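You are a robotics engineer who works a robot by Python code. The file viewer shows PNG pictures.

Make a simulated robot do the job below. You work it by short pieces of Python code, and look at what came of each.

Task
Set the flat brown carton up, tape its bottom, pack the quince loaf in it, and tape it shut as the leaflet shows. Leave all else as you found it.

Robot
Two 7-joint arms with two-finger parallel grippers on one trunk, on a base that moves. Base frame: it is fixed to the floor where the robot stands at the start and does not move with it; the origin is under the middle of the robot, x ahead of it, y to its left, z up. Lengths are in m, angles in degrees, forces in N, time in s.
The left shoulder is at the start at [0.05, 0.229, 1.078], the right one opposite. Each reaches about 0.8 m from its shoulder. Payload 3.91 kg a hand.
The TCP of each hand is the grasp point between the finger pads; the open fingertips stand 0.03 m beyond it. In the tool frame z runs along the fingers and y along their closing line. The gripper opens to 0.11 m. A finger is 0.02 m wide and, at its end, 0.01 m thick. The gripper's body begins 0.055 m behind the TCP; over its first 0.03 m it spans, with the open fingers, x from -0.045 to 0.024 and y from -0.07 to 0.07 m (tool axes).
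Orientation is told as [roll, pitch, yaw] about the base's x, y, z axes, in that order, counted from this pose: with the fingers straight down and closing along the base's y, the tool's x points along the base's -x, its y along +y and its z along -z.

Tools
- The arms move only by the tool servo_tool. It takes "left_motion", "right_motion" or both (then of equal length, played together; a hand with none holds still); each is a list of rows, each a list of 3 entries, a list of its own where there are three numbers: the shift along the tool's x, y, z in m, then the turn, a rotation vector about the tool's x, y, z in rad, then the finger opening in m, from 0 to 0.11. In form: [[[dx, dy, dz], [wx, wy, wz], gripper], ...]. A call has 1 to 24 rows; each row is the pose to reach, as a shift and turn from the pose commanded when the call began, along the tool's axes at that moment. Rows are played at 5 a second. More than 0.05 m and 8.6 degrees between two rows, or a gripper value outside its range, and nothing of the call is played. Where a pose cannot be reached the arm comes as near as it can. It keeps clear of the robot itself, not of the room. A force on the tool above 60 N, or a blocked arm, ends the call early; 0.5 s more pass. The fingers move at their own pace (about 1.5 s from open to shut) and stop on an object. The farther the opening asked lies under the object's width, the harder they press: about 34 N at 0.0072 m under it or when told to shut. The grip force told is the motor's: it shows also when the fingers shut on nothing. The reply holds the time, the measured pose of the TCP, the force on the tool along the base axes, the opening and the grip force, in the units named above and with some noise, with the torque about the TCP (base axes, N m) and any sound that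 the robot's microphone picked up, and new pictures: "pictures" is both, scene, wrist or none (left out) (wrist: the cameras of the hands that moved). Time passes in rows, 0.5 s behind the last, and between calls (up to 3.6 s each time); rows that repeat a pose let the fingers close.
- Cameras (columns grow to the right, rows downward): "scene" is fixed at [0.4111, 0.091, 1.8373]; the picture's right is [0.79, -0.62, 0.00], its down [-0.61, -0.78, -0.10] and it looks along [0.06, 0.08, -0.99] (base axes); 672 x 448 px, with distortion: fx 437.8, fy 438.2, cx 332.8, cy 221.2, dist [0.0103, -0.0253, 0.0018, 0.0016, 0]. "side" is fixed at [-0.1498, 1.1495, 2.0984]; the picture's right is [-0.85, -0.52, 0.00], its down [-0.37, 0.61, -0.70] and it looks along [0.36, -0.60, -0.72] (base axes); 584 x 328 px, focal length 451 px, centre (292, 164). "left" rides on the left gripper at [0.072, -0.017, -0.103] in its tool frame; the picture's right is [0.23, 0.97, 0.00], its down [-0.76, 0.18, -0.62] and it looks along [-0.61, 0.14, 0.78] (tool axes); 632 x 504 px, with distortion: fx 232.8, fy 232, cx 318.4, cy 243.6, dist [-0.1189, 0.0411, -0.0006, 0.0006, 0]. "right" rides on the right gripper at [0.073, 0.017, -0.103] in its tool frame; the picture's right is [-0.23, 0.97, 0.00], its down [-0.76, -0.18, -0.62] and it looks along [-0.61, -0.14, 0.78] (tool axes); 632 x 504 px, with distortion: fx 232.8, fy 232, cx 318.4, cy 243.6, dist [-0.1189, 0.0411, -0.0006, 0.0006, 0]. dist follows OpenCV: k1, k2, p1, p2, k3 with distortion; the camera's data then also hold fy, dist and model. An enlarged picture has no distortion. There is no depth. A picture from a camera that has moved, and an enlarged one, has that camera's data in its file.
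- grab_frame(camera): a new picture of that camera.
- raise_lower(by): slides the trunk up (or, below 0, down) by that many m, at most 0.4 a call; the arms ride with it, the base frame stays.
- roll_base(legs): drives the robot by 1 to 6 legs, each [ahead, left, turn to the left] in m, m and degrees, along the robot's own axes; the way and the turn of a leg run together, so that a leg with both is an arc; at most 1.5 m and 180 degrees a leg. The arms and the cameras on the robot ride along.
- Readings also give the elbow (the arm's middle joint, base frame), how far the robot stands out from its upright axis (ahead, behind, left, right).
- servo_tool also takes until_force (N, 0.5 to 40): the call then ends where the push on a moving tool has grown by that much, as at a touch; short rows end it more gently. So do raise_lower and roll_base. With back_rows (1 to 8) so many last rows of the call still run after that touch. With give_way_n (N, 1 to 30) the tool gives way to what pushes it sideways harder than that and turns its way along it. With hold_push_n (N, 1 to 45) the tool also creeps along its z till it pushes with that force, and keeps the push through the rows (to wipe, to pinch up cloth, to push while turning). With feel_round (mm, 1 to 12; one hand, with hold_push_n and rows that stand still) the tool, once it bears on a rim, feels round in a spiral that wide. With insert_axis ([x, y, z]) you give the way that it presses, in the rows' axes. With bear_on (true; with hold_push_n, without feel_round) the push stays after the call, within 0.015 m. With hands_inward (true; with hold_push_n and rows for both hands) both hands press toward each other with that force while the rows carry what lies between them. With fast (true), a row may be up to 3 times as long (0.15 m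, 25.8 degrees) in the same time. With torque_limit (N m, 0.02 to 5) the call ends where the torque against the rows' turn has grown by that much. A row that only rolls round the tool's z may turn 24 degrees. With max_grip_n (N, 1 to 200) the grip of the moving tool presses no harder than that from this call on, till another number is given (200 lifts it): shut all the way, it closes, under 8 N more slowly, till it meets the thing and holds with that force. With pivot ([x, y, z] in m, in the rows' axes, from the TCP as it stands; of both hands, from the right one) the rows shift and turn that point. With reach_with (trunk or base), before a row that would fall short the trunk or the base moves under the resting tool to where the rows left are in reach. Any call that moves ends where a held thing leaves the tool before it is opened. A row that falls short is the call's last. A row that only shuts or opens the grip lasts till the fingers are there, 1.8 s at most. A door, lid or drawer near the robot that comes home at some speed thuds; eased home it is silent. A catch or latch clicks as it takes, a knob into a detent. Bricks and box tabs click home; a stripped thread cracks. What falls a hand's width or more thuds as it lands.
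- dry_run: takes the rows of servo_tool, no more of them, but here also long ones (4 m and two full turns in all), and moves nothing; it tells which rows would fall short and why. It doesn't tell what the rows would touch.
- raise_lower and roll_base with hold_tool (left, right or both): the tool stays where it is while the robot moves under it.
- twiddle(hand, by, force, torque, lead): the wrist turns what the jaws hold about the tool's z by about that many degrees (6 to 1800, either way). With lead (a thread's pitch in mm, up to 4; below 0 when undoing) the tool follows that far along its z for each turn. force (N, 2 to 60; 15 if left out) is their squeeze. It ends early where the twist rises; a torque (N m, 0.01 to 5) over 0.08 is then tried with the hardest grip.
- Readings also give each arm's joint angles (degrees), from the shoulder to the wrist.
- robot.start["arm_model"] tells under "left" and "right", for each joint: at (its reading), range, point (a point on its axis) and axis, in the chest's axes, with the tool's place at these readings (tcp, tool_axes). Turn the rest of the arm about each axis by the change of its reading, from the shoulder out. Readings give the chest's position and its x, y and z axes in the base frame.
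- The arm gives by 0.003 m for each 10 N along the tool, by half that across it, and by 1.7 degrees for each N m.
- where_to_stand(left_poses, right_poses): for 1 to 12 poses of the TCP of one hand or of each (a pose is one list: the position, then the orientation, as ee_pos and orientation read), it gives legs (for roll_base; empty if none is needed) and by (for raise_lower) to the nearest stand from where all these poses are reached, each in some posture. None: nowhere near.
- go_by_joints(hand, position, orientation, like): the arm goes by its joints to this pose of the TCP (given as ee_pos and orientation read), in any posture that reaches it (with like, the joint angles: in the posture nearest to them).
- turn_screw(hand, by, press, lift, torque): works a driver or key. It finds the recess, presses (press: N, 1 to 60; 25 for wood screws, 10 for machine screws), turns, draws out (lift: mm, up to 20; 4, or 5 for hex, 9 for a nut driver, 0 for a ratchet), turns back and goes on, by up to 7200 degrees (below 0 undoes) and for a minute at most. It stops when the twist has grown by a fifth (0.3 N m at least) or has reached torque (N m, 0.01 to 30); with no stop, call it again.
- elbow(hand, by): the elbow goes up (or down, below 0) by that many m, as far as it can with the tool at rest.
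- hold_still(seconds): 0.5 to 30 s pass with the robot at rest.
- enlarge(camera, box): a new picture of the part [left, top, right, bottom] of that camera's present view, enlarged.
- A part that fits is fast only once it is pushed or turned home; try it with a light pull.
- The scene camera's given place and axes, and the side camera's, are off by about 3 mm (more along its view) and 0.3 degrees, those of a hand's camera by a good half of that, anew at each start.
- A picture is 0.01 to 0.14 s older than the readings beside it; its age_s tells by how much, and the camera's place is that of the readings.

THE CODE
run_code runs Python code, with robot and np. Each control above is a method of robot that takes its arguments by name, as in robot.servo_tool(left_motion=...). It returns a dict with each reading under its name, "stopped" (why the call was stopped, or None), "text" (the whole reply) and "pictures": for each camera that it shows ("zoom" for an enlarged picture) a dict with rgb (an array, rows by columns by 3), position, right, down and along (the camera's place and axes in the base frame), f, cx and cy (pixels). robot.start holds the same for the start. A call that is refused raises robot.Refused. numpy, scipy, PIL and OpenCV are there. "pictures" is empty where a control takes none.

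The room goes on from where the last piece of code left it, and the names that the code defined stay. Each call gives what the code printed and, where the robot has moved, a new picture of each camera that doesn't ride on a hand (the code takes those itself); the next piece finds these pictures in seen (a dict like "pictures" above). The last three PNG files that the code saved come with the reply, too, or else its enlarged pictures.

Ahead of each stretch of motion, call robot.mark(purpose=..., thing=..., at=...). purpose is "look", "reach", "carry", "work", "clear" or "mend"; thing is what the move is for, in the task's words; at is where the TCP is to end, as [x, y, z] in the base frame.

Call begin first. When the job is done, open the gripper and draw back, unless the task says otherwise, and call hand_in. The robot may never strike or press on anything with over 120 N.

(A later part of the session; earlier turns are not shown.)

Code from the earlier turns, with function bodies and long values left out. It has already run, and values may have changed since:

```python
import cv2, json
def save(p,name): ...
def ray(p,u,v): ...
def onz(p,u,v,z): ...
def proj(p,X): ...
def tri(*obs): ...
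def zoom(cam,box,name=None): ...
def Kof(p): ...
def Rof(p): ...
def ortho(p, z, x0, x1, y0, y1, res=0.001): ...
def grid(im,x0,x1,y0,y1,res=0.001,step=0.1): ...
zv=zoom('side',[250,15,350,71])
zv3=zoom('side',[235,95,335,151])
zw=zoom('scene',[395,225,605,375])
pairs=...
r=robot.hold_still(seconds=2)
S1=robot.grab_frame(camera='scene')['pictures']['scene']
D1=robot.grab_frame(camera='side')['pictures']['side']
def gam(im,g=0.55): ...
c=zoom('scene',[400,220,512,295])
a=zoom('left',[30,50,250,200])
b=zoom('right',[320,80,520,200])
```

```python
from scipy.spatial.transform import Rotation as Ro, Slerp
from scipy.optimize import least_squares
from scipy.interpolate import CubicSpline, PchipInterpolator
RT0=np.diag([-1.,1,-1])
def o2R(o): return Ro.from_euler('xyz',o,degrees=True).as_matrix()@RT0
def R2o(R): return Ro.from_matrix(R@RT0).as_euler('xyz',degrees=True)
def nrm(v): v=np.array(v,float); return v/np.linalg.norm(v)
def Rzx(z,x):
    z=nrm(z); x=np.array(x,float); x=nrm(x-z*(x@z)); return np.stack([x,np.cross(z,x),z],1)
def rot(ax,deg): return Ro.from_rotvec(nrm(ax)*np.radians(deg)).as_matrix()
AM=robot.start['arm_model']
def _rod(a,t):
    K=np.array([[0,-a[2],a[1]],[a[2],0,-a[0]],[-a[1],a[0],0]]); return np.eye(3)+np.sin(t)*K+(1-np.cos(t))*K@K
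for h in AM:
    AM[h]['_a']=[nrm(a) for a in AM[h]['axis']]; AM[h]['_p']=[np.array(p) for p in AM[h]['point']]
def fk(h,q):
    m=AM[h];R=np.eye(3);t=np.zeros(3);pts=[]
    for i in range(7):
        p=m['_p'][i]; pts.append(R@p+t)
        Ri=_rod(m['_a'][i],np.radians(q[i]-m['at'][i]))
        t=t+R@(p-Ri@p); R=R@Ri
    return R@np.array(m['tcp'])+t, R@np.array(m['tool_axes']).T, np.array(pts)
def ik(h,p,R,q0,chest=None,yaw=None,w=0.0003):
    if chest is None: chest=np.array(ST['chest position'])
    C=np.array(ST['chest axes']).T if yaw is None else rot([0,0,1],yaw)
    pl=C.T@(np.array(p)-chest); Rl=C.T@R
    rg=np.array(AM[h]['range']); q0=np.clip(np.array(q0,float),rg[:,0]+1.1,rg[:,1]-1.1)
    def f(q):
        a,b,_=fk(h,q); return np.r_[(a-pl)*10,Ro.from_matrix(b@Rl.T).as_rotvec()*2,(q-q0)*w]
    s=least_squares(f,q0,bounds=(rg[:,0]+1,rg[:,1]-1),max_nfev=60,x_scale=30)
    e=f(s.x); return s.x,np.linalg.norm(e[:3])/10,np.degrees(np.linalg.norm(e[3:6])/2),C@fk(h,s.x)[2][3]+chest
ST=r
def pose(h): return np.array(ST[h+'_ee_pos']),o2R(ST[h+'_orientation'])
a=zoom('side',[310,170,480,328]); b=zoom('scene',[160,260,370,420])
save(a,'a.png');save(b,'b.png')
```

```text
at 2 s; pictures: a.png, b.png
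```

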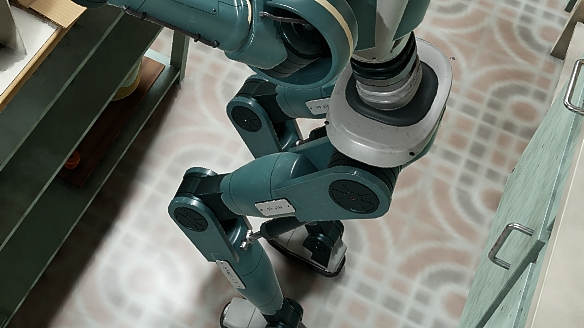

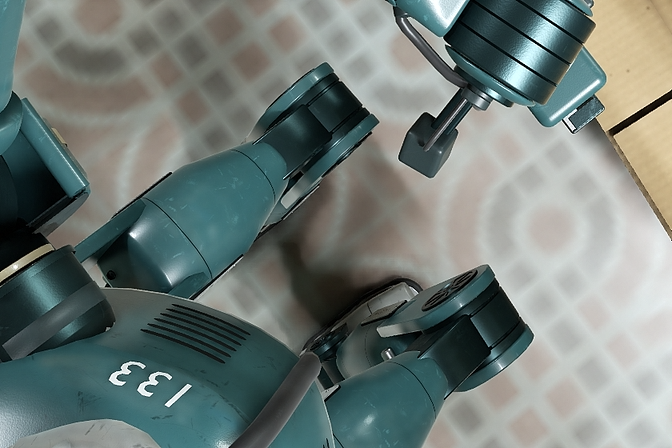

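```python
print('knee',onz(b,350,90,0.45),tri((b,325,66),(a,172,207)))
CMD={h:[*pose(h),0.11] for h in ('left','right')}
def sync(h=None,g=False):
    for k in ([h] if h else ['left','right']):
        p,R=pose(k); CMD[k][0]=p; CMD[k][1]=R
def brief(r):
    print('t',r['time'],'stopped:',r['stopped'])
    for h in ('left','right'):
        print(' ',h,r[h+'_ee_pos'],r[h+'_orientation'],'F',r[h+'_ft_force'],r.get(h+'_mean force',''),'T',r[h+'_ft_torque'],'w',r[h+'_width'],'g',r[h+'_grip_force'],'q',np.round(r[h+'_joint angles']).astype(int).tolist(),'el',r[h+'_elbow'])
    print('  base',r['robot x, y, heading'],'chest',r['chest position'])
    known=('time','left_','right_','trunk','robot x','stands','chest')
    for l in r['text'].split('\n'):
        if not l.startswith(known): print('  >>',l)
def dense(start,wps,blend=0.03):
    # wps: list of (p,R,g[,min seconds]); None keeps the last
    P=[np.array(start[0],float)];Rs=[start[1]];G=[start[2]]
    for w in wps:
        P.append(P[-1] if w[0] is None else np.array(w[0],float))
        R=w[1]; Rs.append(Rs[-1] if R is None else (o2R(R) if np.ndim(R)==1 else R))
        G.append(G[-1] if len(w)<3 or w[2] is None else w[2])
    return np.array(P),Ro.from_matrix(np.array(Rs)),np.array(G)
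def plan(v=0.18,w=36,smooth=1,start=None,**hands):
    # equal numbers of waypoints for both hands; returns per-hand lists of (p,R,g) at 5 Hz
    D={h:dense((start or CMD)[h],wp) for h,wp in hands.items()}
    n=len(next(iter(hands.values())))
    T=[0]
    for i in range(n):
        dt=0.01
        for h,(P,R,G) in D.items():
            dt=max(dt,np.linalg.norm(P[i+1]-P[i])/v,np.degrees((R[i+1]*R[i].inv()).magnitude())/w)
            if len(hands[h][i])>3: dt=max(dt,hands[h][i][3])
        T.append(T[-1]+dt)
    T=np.array(T);N=max(1,int(np.ceil(T[-1]/0.2-1e-6)));T=T*(N*0.2/T[-1])
    out={}
    offs=np.linspace(-0.2*smooth,0,5) if smooth else np.array([0.])
    for h,(P,R,G) in D.items():
        sl=Slerp(T,R);L=[]
        for k in range(1,N+1+smooth):
            ts=np.clip(k*0.2+offs,0,T[-1])
            p=np.array([np.interp(ts,T,P[:,j]).mean() for j in range(3)])
            L.append((p,sl(ts).mean().as_matrix(),float(np.interp(min(k*0.2,T[-1]),T,G))))
        out[h]=L
    return out
def torows(h,L,base=None):
    p0,R0=(base or CMD[h])[:2]
    return [[(R0.T@(p-p0)).tolist(),Ro.from_matrix(R0.T@R).as_rotvec().tolist(),float(np.clip(g,0,0.11))] for p,R,g in L]
def play(tr,quiet=False,**kw):
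    global ST
    n=len(next(iter(tr.values()))); nc=int(np.ceil(n/24)); cuts=np.linspace(0,n,nc+1).round().astype(int)
    for a,b in zip(cuts[:-1],cuts[1:]):
        r=robot.servo_tool(**{h+'_motion':torows(h,L[a:b]) for h,L in tr.items()},**kw); ST=r
        bad=False
        for h,L in tr.items():
            CMD[h]=list(L[b-1]); p,R=pose(h)
            e=np.linalg.norm(p-CMD[h][0]); ea=np.degrees(Ro.from_matrix(R@CMD[h][1].T).magnitude())
            if r['stopped'] or any(k in kw for k in ('hold_push_n','give_way_n')): sync(h)
            elif e>0.006 or ea>3: print('!! off',h,round(e,4),round(ea,1)); bad=True; sync(h)
        if r['stopped'] or bad: print('ended in rows',a,b,'of',n); break
    if not quiet: brief(r)
    return r
def move(v=0.18,w=36,smooth=1,left=None,right=None,**kw):
    hs={k:x for k,x in (('left',left),('right',right)) if x is not None}
    return play(plan(v,w,smooth,**hs),**kw)
def dry(tr):
    n=len(next(iter(tr.values()))); idx=np.unique(np.linspace(0,n-1,min(n,24)).round().astype(int))
    r=robot.dry_run(**{h+'_motion':torows(h,[L[i] for i in idx]) for h,L in tr.items()}); print(n,'rows;',r['text']); return r
def grip(h,g,**kw): return play({h:[(CMD[h][0],CMD[h][1],g)]},**kw)
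def call(name,**kw):
    global ST
    r=getattr(robot,name)(**kw); ST=r
    if name!='hold_still': sync()
    brief(r); return r
def cam(c): return robot.grab_frame(camera=c)['pictures'][c]
def mark(p,t,at): robot.mark(purpose=p,thing=t,at=[float(x) for x in at])
for pit in (-45,-60,-80):
    tr=plan(right=[([0.43,-0.15,1.24],[0,pit*0.8,0],0.11),([0.47,-0.105,1.30],[0,pit,0],0.11),([0.53,-0.105,1.265],None)])
    dry(tr); print(ik('right',[0.53,-0.105,1.265],o2R([0,pit,0]),ST['right_joint angles']))
```

```text
knee [0.2072 0.1501 0.45  ] (array([0.2048, 0.1926, 0.4354]), [0.0065, 0.0065])
11 rows; every row is in reach
(array([ 123.3243,   24.1446,  -75.432 ,   81.6857, -102.0453,   97.9223,
       -124.6565]), np.float64(1.3587858863681887e-05), np.float64(0.0022081564378912235), array([ 0.2908, -0.3388,  1.242 ]))
12 rows; every row is in reach
(array([ 120.7201,   28.9876,  -75.2512,   95.2731, -115.2635,   91.8512,
       -117.4631]), np.float64(8.290033326693552e-06), np.float64(0.002417891812384485), array([ 0.2892, -0.363 ,  1.2257]))
15 rows; every row is in reach
(array([ 115.533 ,   33.3931,  -76.464 ,  109.0975, -137.839 ,   86.5313,
       -108.4043]), np.float64(8.676328659425788e-06), np.float64(0.0062158112043163875), array([ 0.2918, -0.3841,  1.1984]))
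at 2 s; pictures: scene, side
```

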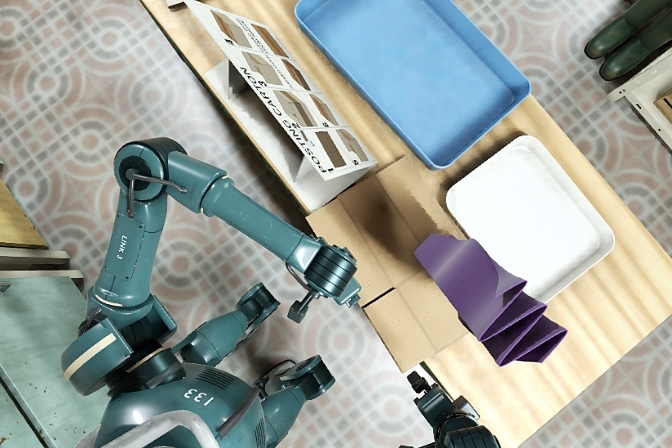

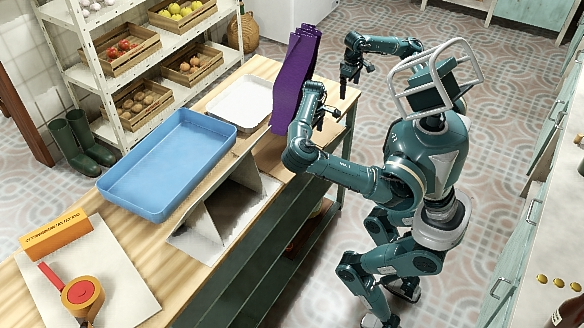

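```python
mark('reach','purple sheet on the carton',[0.53,-0.105,1.265])
r=call('raise_lower',by=0.17)
r=move(right=[([0.445,-0.11,1.315],[0,-48,0],0.11)],pictures='wrist')
R1=r['pictures']['right']; save(cv2.resize(gam(R1['rgb'],0.7),None,fx=2,fy=2,interpolation=cv2.INTER_CUBIC),'a.png')
```

```text
t 4.7 stopped: None
  left [0.4072, 0.0893, 1.1933] [-0.1, 0.0, 0.1] F [0.2, -0.7, -0.7]  T [-0.03, 0.02, 0.03] w 0.1098 g 0.2 q [119, 30, -100, 104, -64, 89, -108] el [0.2916, 0.3665, 1.3802]
  right [0.407, -0.2127, 1.2179] [0.0, 0.0, -0.1] F [-0.1, 0.2, -0.4]  T [-0.01, -0.02, -0.01] w 0.1102 g 0.1 q [101, 49, -74, 108, -74, 111, -117] el [0.264, -0.4502, 1.2972]
  base [0.0025, 0.0011, 0.2] chest [0.0001, -0.0006, 1.247]
t 6.7 stopped: None
  left [0.4059, 0.0884, 1.1937] [-0.1, -0.1, 0.1] F [-0.8, 0.6, -0.2]  T [-0.02, 0.02, 0.02] w 0.1098 g 0.1 q [119, 30, -100, 104, -65, 89, -108] el [0.294, 0.365, 1.3819]
  right [0.4449, -0.1126, 1.3184] [-0.2, -47.9, 0.0] F [0.3, 0.2, 0.3]  T [0.03, -0.05, 0.02] w 0.1102 g 0.1 q [118, 37, -79, 120, -105, 96, -100] el [0.2757, -0.399, 1.3716]
  base [0.0025, 0.0011, 0.2] chest [-0.0009, 0.0002, 1.2483]
  >> right joints allow a turn about the tool's z of: [280.0, -70.0]
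at 7 s; pictures: scene, side, a.png
```

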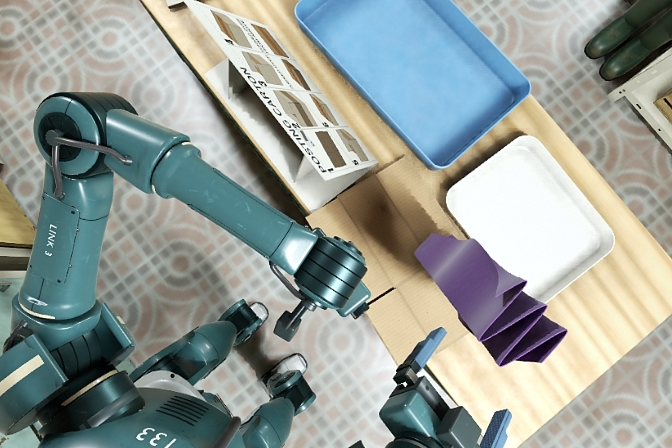

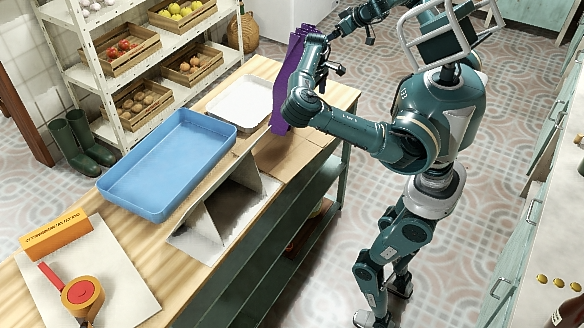

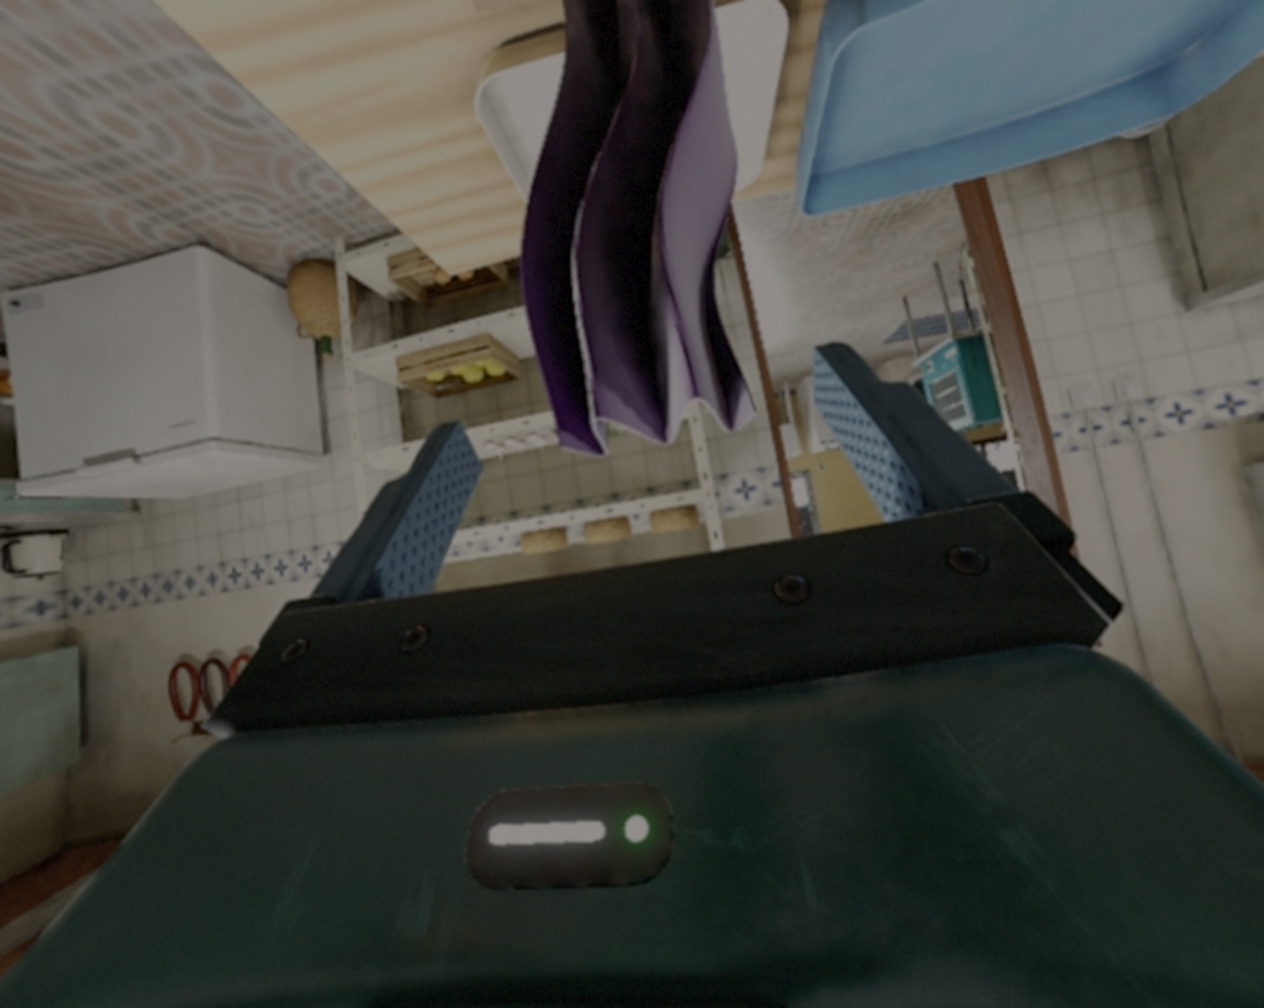

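```python
for a,b in [((647,428),(735,430)),((550,692),(668,443)),((670,843),(603,453)),((920,821),(560,446)),((831,334),(754,410))]:
    print(tri((zw,a[0]/2,a[1]/2),(R1,b[0]/2,b[1]/2)))
def onx(p,u,v,x):
    o,d=ray(p,u,v); return o+d*(x-o[0])/d[0]
def ony(p,u,v,y):
    o,d=ray(p,u,v); return o+d*(y-o[1])/d[1]
for uv in [(555,420),(541,380),(527,330),(521,280),(745,385),(728,345),(715,300),(722,230)]: print(uv,onx(R1,uv[0]/2,uv[1]/2,0.545))
print(CMD['right'][0])
```

```text
(array([ 0.5473, -0.0683,  1.2933]), [0.0076, 0.0076])
(array([ 0.4952, -0.0964,  1.3009]), [0.0096, 0.0096])
(array([ 0.4943, -0.1273,  1.3018]), [0.0039, 0.0039])
(array([ 0.5396, -0.1592,  1.2874]), [0.0021, 0.0021])
(array([ 0.5896, -0.0656,  1.2821]), [0.0068, 0.0068])
(555, 420) [ 0.545  -0.1634  1.2732]
(541, 380) [ 0.545  -0.1676  1.2507]
(527, 330) [ 0.545  -0.1713  1.2219]
(521, 280) [ 0.545  -0.1707  1.1928]
(745, 385) [ 0.545  -0.0669  1.2752]
(728, 345) [ 0.545  -0.0711  1.2537]
(715, 300) [ 0.545  -0.0728  1.2294]
(722, 230) [ 0.545  -0.062   1.1929]
[ 0.445 -0.11   1.315]
at 7 s; pictures: none, as the robot has not moved
```

```python
for a,b in [((647,428),(755,408)),((550,692),(698,399)),((670,843),(602,419)),((920,821),(560,446)),((831,334),(735,430)),((952,482),(668,443)),((1074,628),(603,454))]:
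    print(tri((zw,a[0]/2,a[1]/2),(R1,b[0]/2,b[1]/2)))
```

```text
(array([ 0.5476, -0.0633,  1.2865]), [0.0008, 0.0008])
(array([ 0.4968, -0.0908,  1.2888]), [0.0005, 0.0005])
(array([ 0.4966, -0.129 ,  1.2891]), [0.0007, 0.0007])
(array([ 0.5396, -0.1592,  1.2874]), [0.0021, 0.0021])
(array([ 0.5895, -0.0713,  1.2887]), [0.0007, 0.0007])
(array([ 0.5894, -0.1103,  1.2887]), [0.0012, 0.0012])
(array([ 0.59  , -0.1492,  1.2875]), [0.0017, 0.0017])
at 7 s; pictures: none, as the robot has not moved
```

```python
sync()
mark('reach','purple sheet on the carton',[0.522,-0.117,1.263])
r=move(v=0.09,right=[([0.47,-0.117,1.305],None,0.11),([0.522,-0.117,1.263],[0,-48,0],0.11)],pictures='wrist')
A=r['pictures']['right']
r=grip('right',0.0,max_grip_n=15,pictures='wrist')
save(gam(np.hstack([A['rgb'],r['pictures']['right']['rgb']]),0.7),'a.png')
```

```text
t 8.5 stopped: None
  left [0.406, 0.0884, 1.1938] [-0.1, -0.1, 0.1] F [-0.1, -0.1, 0.2]  T [0.0, 0.01, -0.02] w 0.1098 g 0.0 q [119, 30, -100, 104, -65, 89, -108] el [0.294, 0.365, 1.3819]
  right [0.5223, -0.1138, 1.2612] [0.3, -47.9, -0.2] F [0.2, 0.7, 0.0]  T [0.0, 0.03, -0.01] w 0.1102 g 0.0 q [109, 37, -85, 111, -116, 86, -105] el [0.2966, -0.3996, 1.3352]
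  base [0.0025, 0.0011, 0.2] chest [-0.0009, 0.0002, 1.2483]
  >> right joints allow a turn about the tool's z of: [300.0, -70.0]
t 14.0 stopped: None
  left [0.406, 0.0884, 1.1938] [-0.1, -0.1, 0.1] F [0.4, -0.4, -1.0] [-0.02, -0.08, 0.04] T [0.0, 0.07, 0.07] w 0.1098 g 0.0 q [119, 30, -100, 104, -65, 89, -108] el [0.294, 0.365, 1.3819]
  right [0.5218, -0.114, 1.2614] [0.3, -47.9, -0.2] F [-0.9, 1.1, 0.1] [0.0, 0.02, -0.02] T [0.01, -0.01, 0.0] w 0.0037 g 0.0 q [109, 37, -85, 111, -116, 86, -105] el [0.2966, -0.3996, 1.3352]
  base [0.0025, 0.0011, 0.2] chest [-0.0009, 0.0002, 1.2483]
  >> right joints allow a turn about the tool's z of: [300.0, -70.0]
at 14 s; pictures: scene, side, a.png
```

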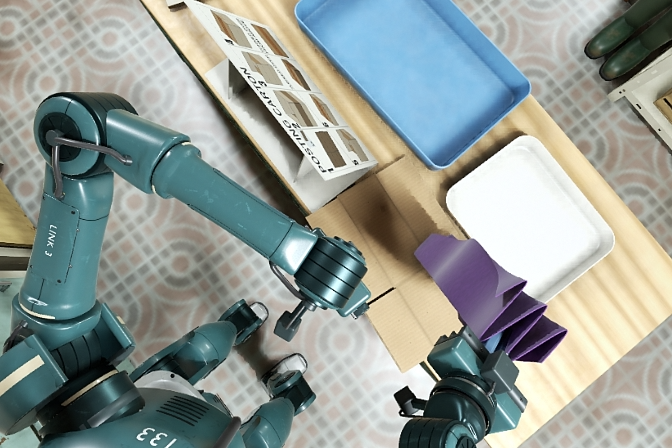

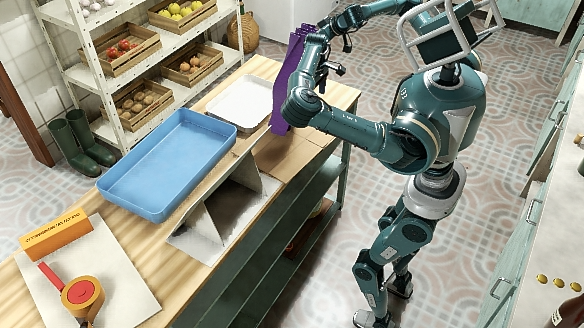

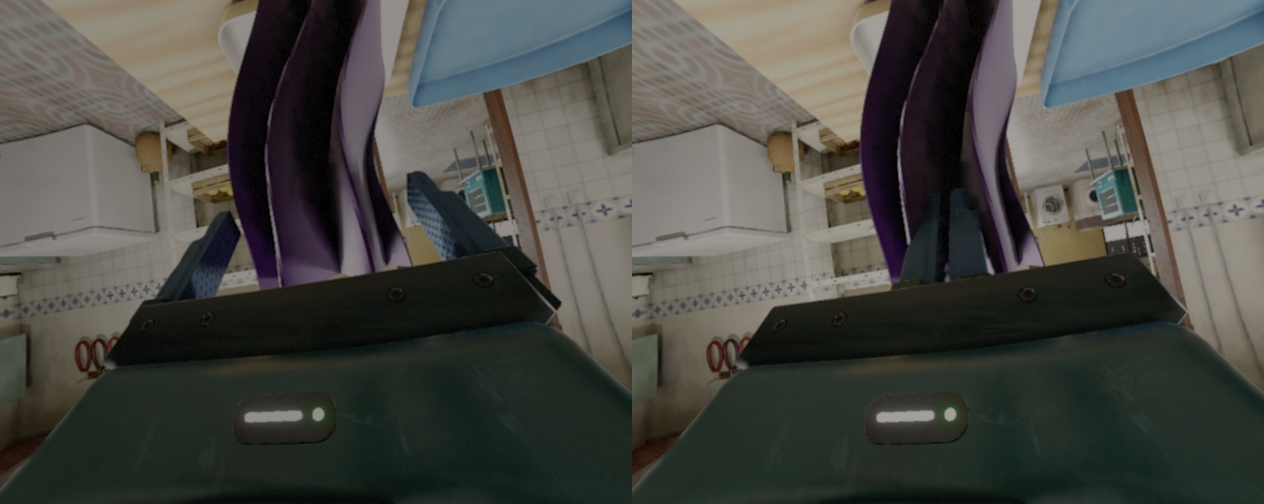

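```python
sync()
mark('carry','purple sheet on the carton',[0.505,-0.114,1.28])
r=move(v=0.06,right=[([0.505,-0.114,1.28],[0,-48,0],0.0)],pictures='wrist')
save(gam(r['pictures']['right']['rgb'],0.7),'a.png')
```

```text
t 15.2 stopped: None
  left [0.4059, 0.0884, 1.1938] [-0.1, -0.1, 0.1] F [0.4, 1.0, 0.8]  T [-0.02, 0.03, -0.04] w 0.1098 g 0.0 q [119, 30, -100, 104, -65, 89, -108] el [0.294, 0.365, 1.3819]
  right [0.505, -0.1147, 1.2804] [-0.1, -48.3, 0.1] F [0.1, -0.3, 0.8]  T [-0.01, 0.0, 0.02] w 0.0002 g 19.9 q [111, 37, -84, 113, -114, 89, -105] el [0.2895, -0.3989, 1.3454]
  base [0.0025, 0.0011, 0.2] chest [-0.001, 0.0002, 1.2483]
  >> right joints allow a turn about the tool's z of: [290.0, -70.0]
at 15 s; pictures: scene, side, a.png
```

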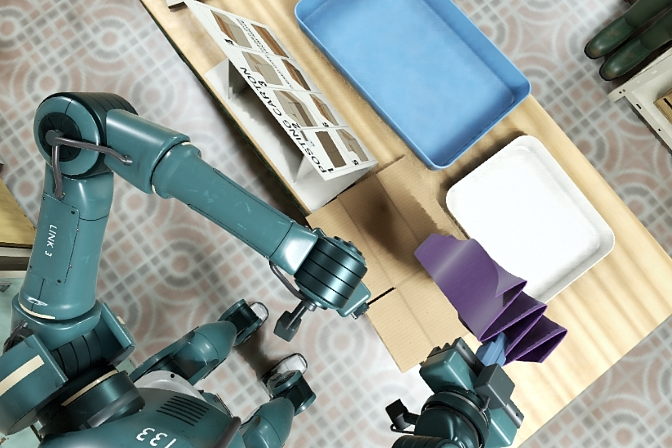

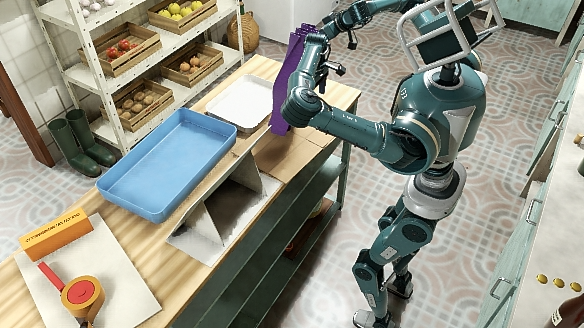

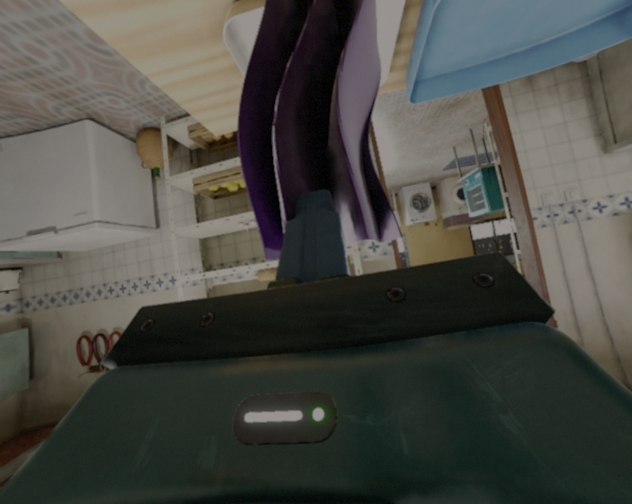

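```python
def hd(a): return np.array([np.cos(np.radians(a)),np.sin(np.radians(a)),0])
UP=np.array([0,0,1.])
def follow(h,L,q=None,every=3,**kw):
    q=np.array(ST[h+'_joint angles'] if q is None else q,float)
    for i,(p,R,g) in enumerate(L):
        q,e,ea,el=ik(h,p,R,q,**kw)
        if i%every==0 or i==len(L)-1: print(i,p.round(3),q.round().astype(int),round(e,4),round(ea,1),el.round(3))
    return q
vv=hd(-5.8); uu=hd(84.2)
for sgn in (1,-1):
    Rg=Rzx(vv,sgn*uu)
    tr=plan(right=[([0.42,-0.14,1.22],[0,-55,0],0.03),([0.345,-0.11,0.875],Rg,0.05)])
    dry(tr); q=follow('right',tr['right'],every=4)
    st={'right':tr['right'][-1]}
    t2=plan(start=st,right=[([0.40,-0.115,0.865],None),([0.5,-0.2,1.05],rot(uu,45)@Rg),([0.56,-0.25,1.14],rot(uu,90)@Rg)])
    follow('right',t2['right'],q,every=4)
    dry({'right':tr['right']+t2['right']})
```

```text
18 rows; right hand would fall short: row 5, 6, 7, 8, 9, 10, 11, 12, 13, 14, 15, 16, 17, 18 (row 5: joint 4 at its end (1 is at the shoulder); short by 0.009 m and 2.0 degrees; no clear posture reaches the last pose from here; it does with the base 0.0 m ahead and 0.1 to the left; it does with the tool turned by [3.0, 30.0, 0.0] degrees about the base axes; with reach_with the robot looks for a place from which the rows are in reach)
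0 [ 0.491 -0.118  1.27 ] [ 111   39  -84  118 -115   89 -102] 0.0 0.0 [ 0.286 -0.407  1.34 ]
4 [ 0.412 -0.137  1.185] [ 101   46  -90  143 -136   93  -76] 0.0068 1.4 [ 0.273 -0.439  1.293]
8 [ 0.391 -0.128  1.086] [ 119   11 -146  143 -163   94    6] 0.0195 2.8 [ 0.325 -0.276  1.383]
12 [ 0.369 -0.12   0.987] [  96    1 -146  133 -163  114   36] 0.0213 9.7 [ 0.359 -0.223  1.266]
16 [ 0.348 -0.111  0.887] [  77   -2 -146  112 -163  114   62] 0.0359 19.2 [ 0.347 -0.205  1.165]
17 [ 0.345 -0.11   0.875] [  75   -3 -146  108 -163  114   65] 0.0368 19.9 [ 0.343 -0.202  1.151]
0 [ 0.362 -0.112  0.872] [  74   -3 -146  105 -163  114   65] 0.0327 18.9 [ 0.342 -0.202  1.149]
4 [ 0.442 -0.151  0.944] [  94   10 -146  119 -163   98   59] 0.0131 7.4 [ 0.356 -0.273  1.254]
8 [ 0.501 -0.201  1.051] [ 125   33 -146  122 -137   52   26] 0.0 0.0 [ 0.275 -0.39   1.389]
12 [ 0.537 -0.231  1.106] [ 127   37 -136   97  -77   58  -35] 0.0 0.0 [ 0.263 -0.403  1.391]
15 [ 0.56 -0.25  1.14] [ 120   31 -129   72  -58   79  -56] 0.0 0.0 [ 0.291 -0.377  1.375]
34 rows; right hand would fall short: row 4, 5, 6, 7, 8, 9, 10, 11, 12, 13, 14, 15, 16, 17 (row 4: joint 4 at its end (1 is at the shoulder); short by 0.009 m and 2.0 degrees; another posture of the arm reaches the last pose; with reach_with the robot looks for a place from which the rows are in reach)
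17 rows; right hand would fall short: row 6, 7, 8, 12, 13, 14, 15, 16, 17 (row 6: joint 4 at its end (1 is at the shoulder); short by 0.019 m and 5.0 degrees; the last pose is in reach with the trunk moved by -0.05 m; with reach_with the robot looks for a place from which the rows are in reach)
0 [ 0.491 -0.118  1.27 ] [ 111   39  -84  118 -115   89 -102] 0.0 0.0 [ 0.286 -0.408  1.34 ]
4 [ 0.411 -0.137  1.18 ] [ 105   42  -96  143 -135   99  -89] 0.0019 0.4 [ 0.285 -0.421  1.311]
8 [ 0.388 -0.127  1.074] [  98   22 -126  142 -161  114  -88] 0.0 0.0 [ 0.34  -0.332  1.28 ]
12 [ 0.365 -0.118  0.968] [  92    2 -146  127 -161  114  -91] 0.0181 8.3 [ 0.36  -0.228  1.24 ]
16 [ 0.345 -0.11   0.875] [  75   -3 -146  108 -163  114 -115] 0.0368 19.9 [ 0.343 -0.202  1.151]
0 [ 0.362 -0.112  0.872] [  74   -3 -146  105 -163  114 -115] 0.0328 18.9 [ 0.342 -0.202  1.149]
4 [ 0.442 -0.151  0.944] [  94   10 -146  119 -163   98 -121] 0.0131 7.4 [ 0.356 -0.273  1.254]
8 [ 0.501 -0.201  1.051] [ 125   33 -146  122 -137   52 -154] 0.0 0.0 [ 0.275 -0.39   1.388]
12 [ 0.537 -0.231  1.106] [ 133   31 -146  113 -106   47 -171] 0.0314 19.2 [ 0.259 -0.38   1.42 ]
15 [ 0.56 -0.25  1.14] [ 135   30 -146  110  -97   48 -171] 0.058 36.2 [ 0.253 -0.376  1.43 ]
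33 rows; right hand would fall short: row 5, 6, 9, 10, 11, 12, 13, 14, 15, 16, 17, 18, 21, 22, 23, 24 (row 5: joint 4 at its end (1 is at the shoulder); short by 0.046 m and 12.0 degrees; another posture of the arm reaches the last pose; with reach_with the robot looks for a place from which the rows are in reach)
at 15 s; pictures: scene, side
```

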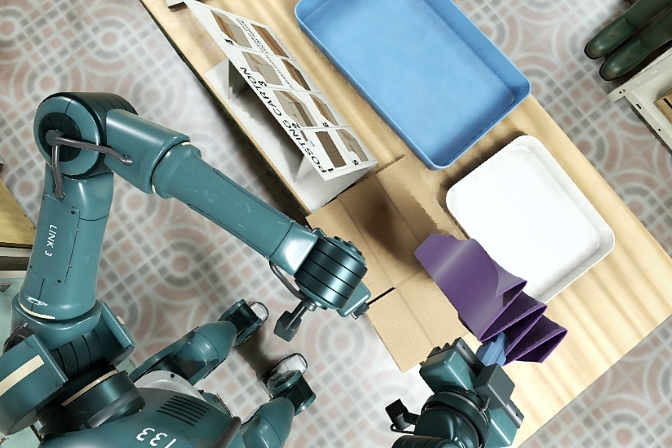

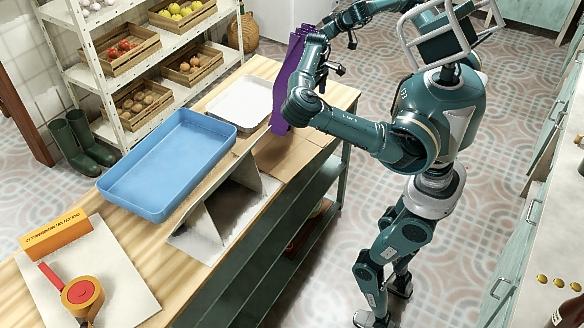

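```python
rng=np.random.default_rng(0)
def margin(h,q):
    rg=np.array(AM[h]['range']); return float(np.min(np.minimum(q-rg[:,0],rg[:,1]-q)))
def allik(h,p,R,n=30,show=6,**kw):
    rg=np.array(AM[h]['range']); out=[]
    for i in range(n):
        q0=rg[:,0]+(0.15+0.7*rng.random(7))*(rg[:,1]-rg[:,0])
        q,e,ea,el=ik(h,p,R,q0,**kw)
        if e<0.001 and ea<0.5 and all(np.abs(q-o[1]).max()>18 for o in out): out.append((margin(h,q),q,el))
    out.sort(key=lambda o:-o[0])
    for m,q,el in out[:show]: print('  ',round(m),q.round().astype(int),el.round(3))
    return out
for head in (10,25):
  for sgn in (1,-1):
    print(head,sgn); Rg=Rzx(hd(head),sgn*hd(head+90))
    allik('right',np.array([0.398,-0.09,0.865])-0.05*hd(head),Rg)
S2=cam('scene'); z3=zoom('scene',[295,150,495,385])
save(grid(ortho(z3,0.866,0.35,0.75,-0.25,0.25,0.0004),0.35,0.75,-0.25,0.25,0.0004,0.05),'a.png')
```

```text
10 1
   41 [ -7  32 -60 103  86  54  22] [ 0.027 -0.377  0.976]
   37 [-26  14 -31 103  55  29  36] [-0.071 -0.291  0.969]
   32 [  27   36 -104  103  108   83   26] [ 0.165 -0.394  1.012]
   26 [-32   3 -20 103  26  21  58] [-0.098 -0.238  0.975]
   20 [ -30    6  -23  103 -144  -23 -131] [-0.091 -0.254  0.972]
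   18 [-34  -5 -14 103  -4  19  82] [-0.108 -0.197  0.982]
10 -1
   41 [ -4  33 -64 103 -92 -57  22] [ 0.039 -0.382  0.978]
   33 [  26   36 -102  103  -73  -82   26] [ 0.159 -0.395  1.01 ]
   33 [ -29   10  -27  103   46   25 -138] [-0.083 -0.272  0.97 ]
   24 [ -32    1  -19  103   18   20 -116] [-0.101 -0.227  0.976]
   19 [ -34   -4  -14  103   -2   19 -100] [-0.107 -0.2    0.981]
   15 [ -10   30  -56  103   83   51 -157] [ 0.012 -0.369  0.974]
25 1
   40 [-25  22 -27 104  28  19  70] [-0.058 -0.337  0.977]
   40 [-20  29 -36 104  50  25  53] [-0.032 -0.368  0.983]
   40 [  2  43 -68 104  82  47  36] [ 0.066 -0.428  1.011]
   38 [-28  15 -20 104  -2  18  95] [-0.077 -0.301  0.974]
   31 [  -9   39  -53  104 -108  -37 -141] [ 0.023 -0.41   0.998]
   29 [  38   43 -115  104  -78  -74 -143] [ 0.191 -0.425  1.054]
25 -1
   40 [ -25   21  -26  104   25   19 -108] [-0.06  -0.333  0.977]
   40 [ -18   32  -40  104 -122  -28   47] [-0.018 -0.382  0.987]
   40 [ 13  45 -83 104 -91 -55  35] [ 0.105 -0.436  1.023]
   38 [-28  16 -21 104   4  18 -90] [-0.074 -0.309  0.974]
   37 [  35   44 -110  104  -80  -71   37] [ 0.178 -0.429  1.049]
   30 [-31   7 -13 104 -32  20 -60] [-0.091 -0.264  0.973]
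at 15 s; pictures: a.png
```

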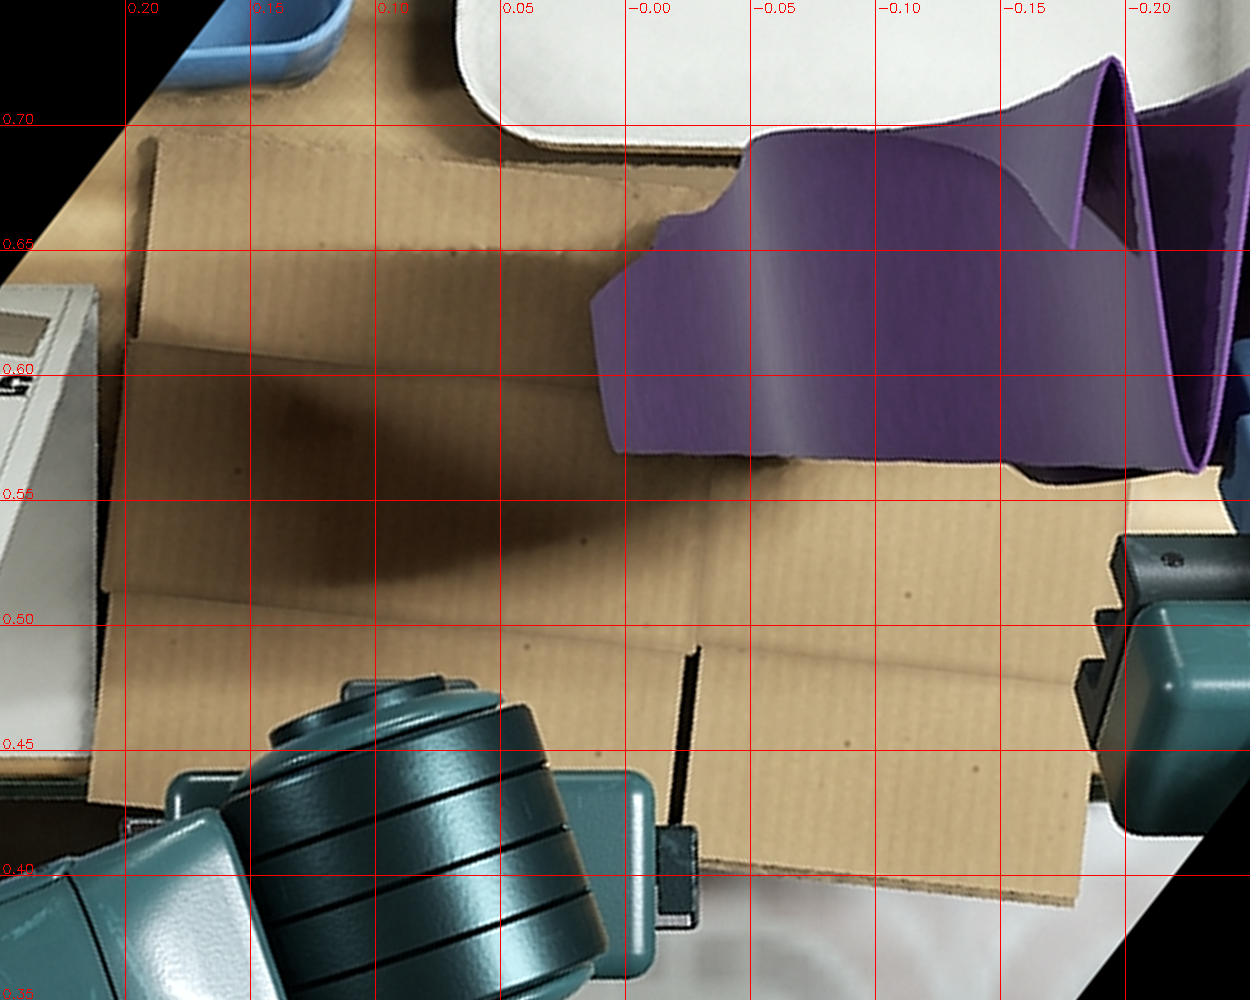

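```python
def jpath(h,q1,q0=None,n=8):
    q0=np.array(ST[h+'_joint angles'] if q0 is None else q0,float); C=np.array(ST['chest axes']).T; c=np.array(ST['chest position'])
    for t in np.linspace(0,1,n+1):
        p,R,pts=fk(h,q0+(np.array(q1)-q0)*t); print(round(t,2),(C@p+c).round(3),'z',(C@R)[:,2].round(2),'wrist',(C@pts[5]+c).round(3),'el',(C@pts[3]+c).round(3))
Rg=Rzx(hd(25),hd(115)); Pg=np.array([0.402,-0.11,0.866])
q1=ik('right',Pg-0.075*hd(25)+[0,0,0.005],Rg,[13,45,-83,104,-91,-55,-145])[0]; print(q1)
jpath('right',q1)
```

```text
[  11.7296   51.3184  -83.7977  107.2925  -93.8133  -57.1296 -141.5266]
0.0 [ 0.505 -0.115  1.281] z [ 0.75  0.   -0.66] wrist [ 0.362 -0.115  1.407] el [ 0.29  -0.4    1.345]
0.12 [ 0.511 -0.071  1.196] z [ 0.6   0.29 -0.74] wrist [ 0.396 -0.127  1.337] el [ 0.299 -0.408  1.29 ]
0.25 [ 0.499 -0.035  1.126] z [ 0.45  0.55 -0.7 ] wrist [ 0.414 -0.14   1.26 ] el [ 0.297 -0.416  1.235]
0.38 [ 0.479 -0.01   1.073] z [ 0.34  0.75 -0.56] wrist [ 0.413 -0.153  1.179] el [ 0.282 -0.423  1.184]
0.5 [ 0.458 -0.001  1.03 ] z [ 0.33  0.87 -0.37] wrist [ 0.395 -0.166  1.1  ] el [ 0.258 -0.431  1.138]
0.62 [ 0.438 -0.01   0.992] z [ 0.42  0.89 -0.17] wrist [ 0.358 -0.179  1.025] el [ 0.224 -0.438  1.1  ]
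0.75 [ 0.415 -0.038  0.953] z [ 0.58  0.82 -0.04] wrist [ 0.306 -0.193  0.96 ] el [ 0.184 -0.445  1.071]
0.88 [ 0.383 -0.083  0.911] z [0.76 0.65 0.02] wrist [ 0.239 -0.208  0.907] el [ 0.14  -0.452  1.052]
1.0 [ 0.334 -0.142  0.871] z [ 0.91  0.42 -0.  ] wrist [ 0.162 -0.222  0.871] el [ 0.094 -0.458  1.044]
at 15 s; pictures: none, as the robot has not moved
```

```python
mark('reach','flat brown carton',Pg)
P0=Pg-0.075*hd(25)+[0,0,0.005]
r=call('go_by_joints',hand='right',position=P0.tolist(),orientation=R2o(Rg).tolist(),like=q1.tolist())
R2=cam('right'); 
def up2(im,g=0.7,k=2): return cv2.resize(gam(im['rgb'] if isinstance(im,dict) else im,g),None,fx=k,fy=k,interpolation=cv2.INTER_CUBIC)
save(up2(R2),'a.png')
```

```text
t 19.2 stopped: None
  left [0.4059, 0.0884, 1.1938] [-0.1, 0.0, 0.1] F [1.0, -0.2, 0.2]  T [-0.02, 0.02, -0.03] w 0.1098 g 0.0 q [119, 30, -100, 104, -64, 89, -108] el [0.2941, 0.368, 1.3786]
  right [0.3334, -0.1418, 0.871] [90.0, 0.1, -65.0] F [-0.4, 0.2, -0.1]  T [0.0, -0.01, 0.04] w 0.0002 g 20.2 q [10, 51, -81, 108, -95, -56, -142] el [0.0886, -0.4567, 1.0439]
  base [0.0025, 0.0011, 0.2] chest [0.0006, -0.0005, 1.2465]
at 19 s; pictures: scene, side, a.png
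```

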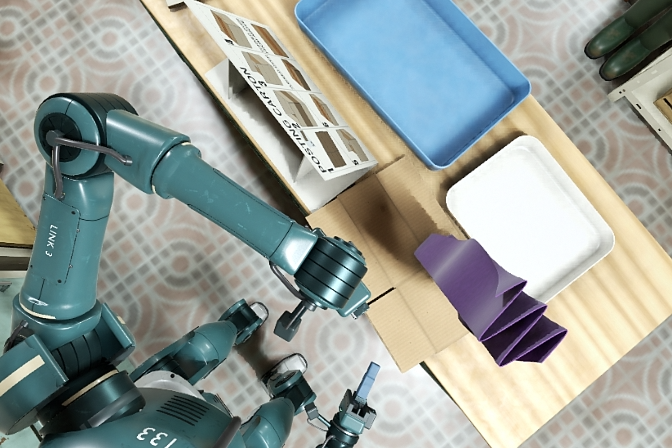

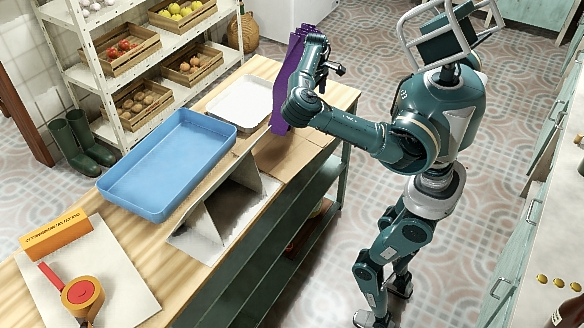

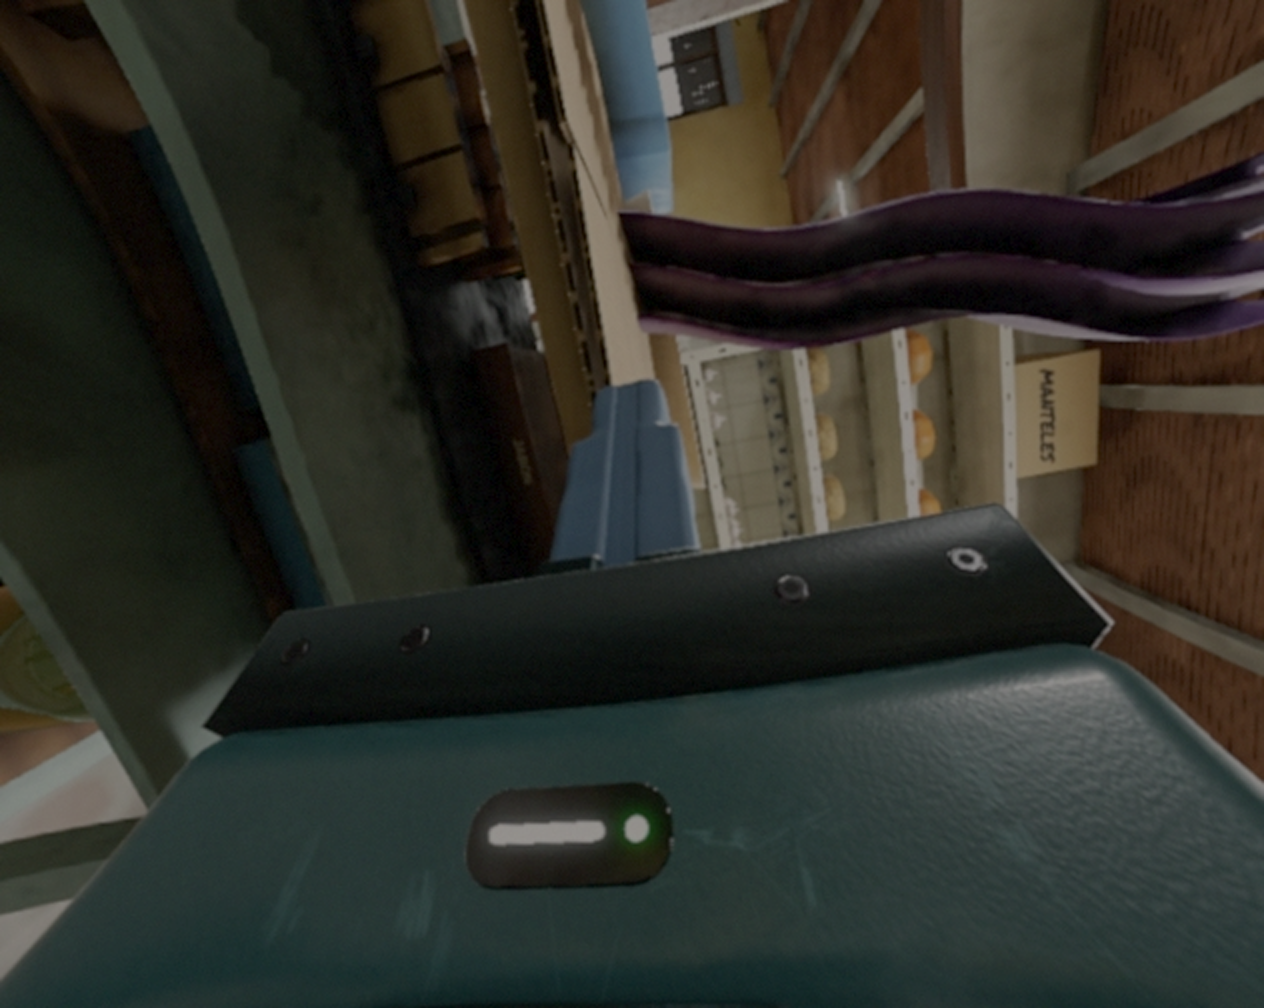

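```python
def planeview(p,O,A,B,a0,a1,b0,b1,res=0.00025,step=0.01,g=0.6,lab=2):
    # picture right = A, up = B
    aa=np.arange(a0,a1,res); bb=np.arange(b1,b0,-res)
    Bm,Am=np.meshgrid(bb,aa,indexing='ij')
    P=np.array(O,float)+Am.reshape(-1,1)*np.array(A)+Bm.reshape(-1,1)*np.array(B)
    uv=proj(p,P).reshape(Am.shape+(2,)).astype(np.float32)
    behind=((P-p['position'])@p['along']).reshape(Am.shape)<=0.01; uv[behind]=-10
    im=gam(cv2.remap(p['rgb'],uv[...,0],uv[...,1],cv2.INTER_CUBIC),g); ov=im.copy()
    for k in range(int(np.ceil(a0/step)),int(a1/step)+1):
        c=int(round((k*step-a0)/res)); cv2.line(ov,(c,0),(c,im.shape[0]),(255,0,0),1)
    for k in range(int(np.ceil(b0/step)),int(b1/step)+1):
        c=int(round((b1-k*step)/res)); cv2.line(ov,(0,c),(im.shape[1],c),(255,0,0),1)
    im=cv2.addWeighted(im,0.7,ov,0.3,0)
    for k in range(int(np.ceil(a0/step)),int(a1/step)+1):
        if k%lab==0: cv2.putText(im,'%.2f'%(k*step),(int((k*step-a0)/res)+2,12),0,0.4,(0,255,255),1)
    for k in range(int(np.ceil(b0/step)),int(b1/step)+1):
        if k%lab==0: cv2.putText(im,'%.2f'%(k*step),(2,int((b1-k*step)/res)-2),0,0.4,(0,255,255),1)
    return im
zr=zoom('right',[160,0,420,205])
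O=np.array([0.389,-0.181,0])
a=planeview(zr,O,-uu,UP,-0.23,-0.05,0.83,0.89,res=0.00015)
b=planeview(zr,[0.44,0,0],[0,-1,0],UP,-0.06,0.12,0.83,0.89,res=0.00015)
save(np.vstack([a[:,:1200],b[:,:1200]]),'a.png'); print(zr['position'])
```

```text
[ 0.2103 -0.1211  0.8868]
at 19 s; pictures: a.png
```

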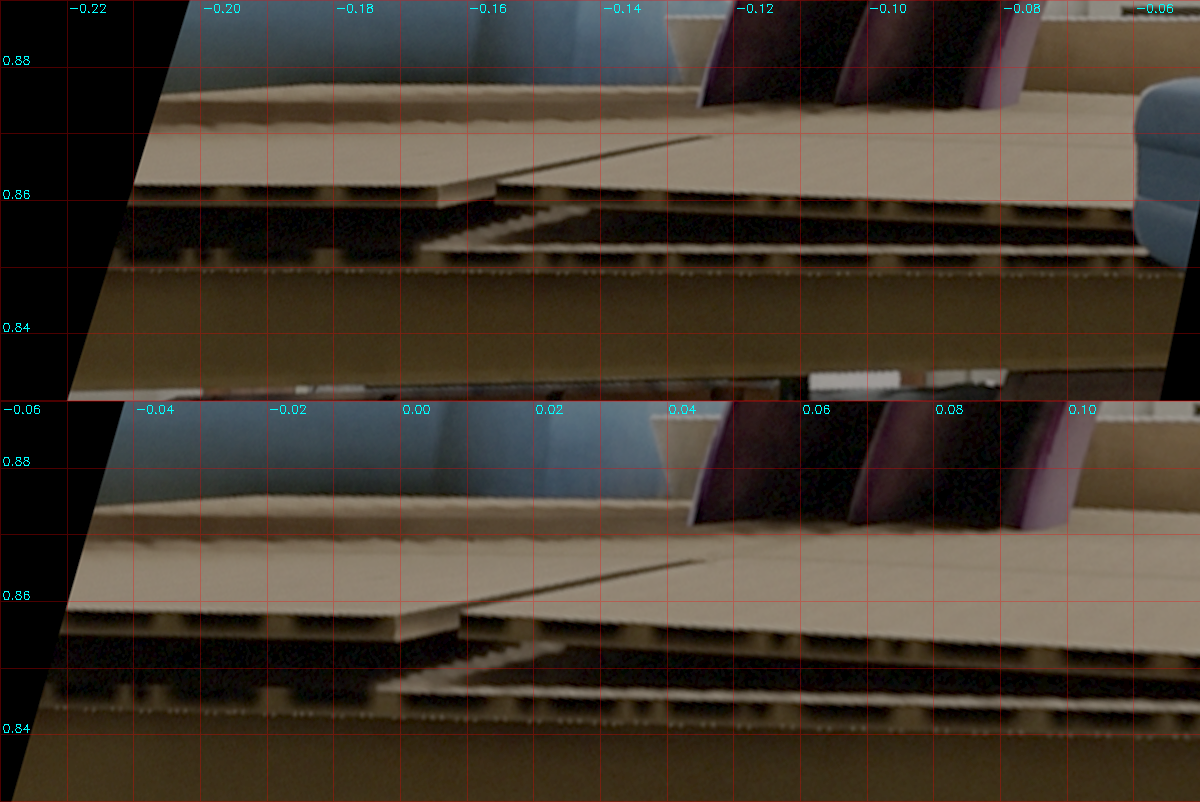

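```python
ZT=0.850
Pg=np.array([0.402,-0.11,0.8538])
mark('reach','flat brown carton',Pg)
r=move(v=0.08,right=[(Pg-0.05*hd(25),Rg,0.035,0.8),(Pg,Rg,0.035)],max_grip_n=200)
r=grip('right',0.0,pictures='wrist')
save(up2(r['pictures']['right']),'a.png')
```

```text
t 21.4 stopped: None
  left [0.406, 0.0884, 1.1938] [-0.1, -0.1, 0.1] F [-0.4, 0.3, 0.6]  T [0.02, 0.02, 0.0] w 0.1098 g 0.0 q [119, 30, -100, 104, -64, 89, -108] el [0.2941, 0.368, 1.3786]
  right [0.4026, -0.1104, 0.8531] [90.1, 0.1, -65.2] F [0.2, -0.6, 1.0]  T [0.01, -0.02, 0.0] w 0.0357 g 0.0 q [16, 42, -78, 97, -91, -49, -140] el [0.1194, -0.4211, 1.012]
  base [0.0025, 0.0011, 0.2] chest [0.0006, -0.0005, 1.2465]
  >> right joints allow a turn about the tool's z of: [310.0, -30.0]
t 22.2 stopped: None
  left [0.4058, 0.0884, 1.1938] [-0.1, -0.1, 0.1] F [0.4, 0.6, -0.5] [0.01, -0.14, 0.03] T [0.0, 0.0, -0.03] w 0.1098 g 0.1 q [119, 30, -100, 104, -64, 89, -108] el [0.2941, 0.368, 1.3786]
  right [0.4034, -0.1102, 0.8548] [90.4, 0.3, -65.1] F [-0.2, 0.6, 3.5] [-0.28, 0.34, 0.96] T [0.13, -0.12, 0.01] w 0.0089 g 34.0 q [16, 42, -78, 97, -92, -50, -140] el [0.1194, -0.4211, 1.012]
  base [0.0025, 0.0011, 0.2] chest [0.0004, -0.0005, 1.2466]
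  >> right joints allow a turn about the tool's z of: [310.0, -30.0]
at 22 s; pictures: scene, side, a.png
```

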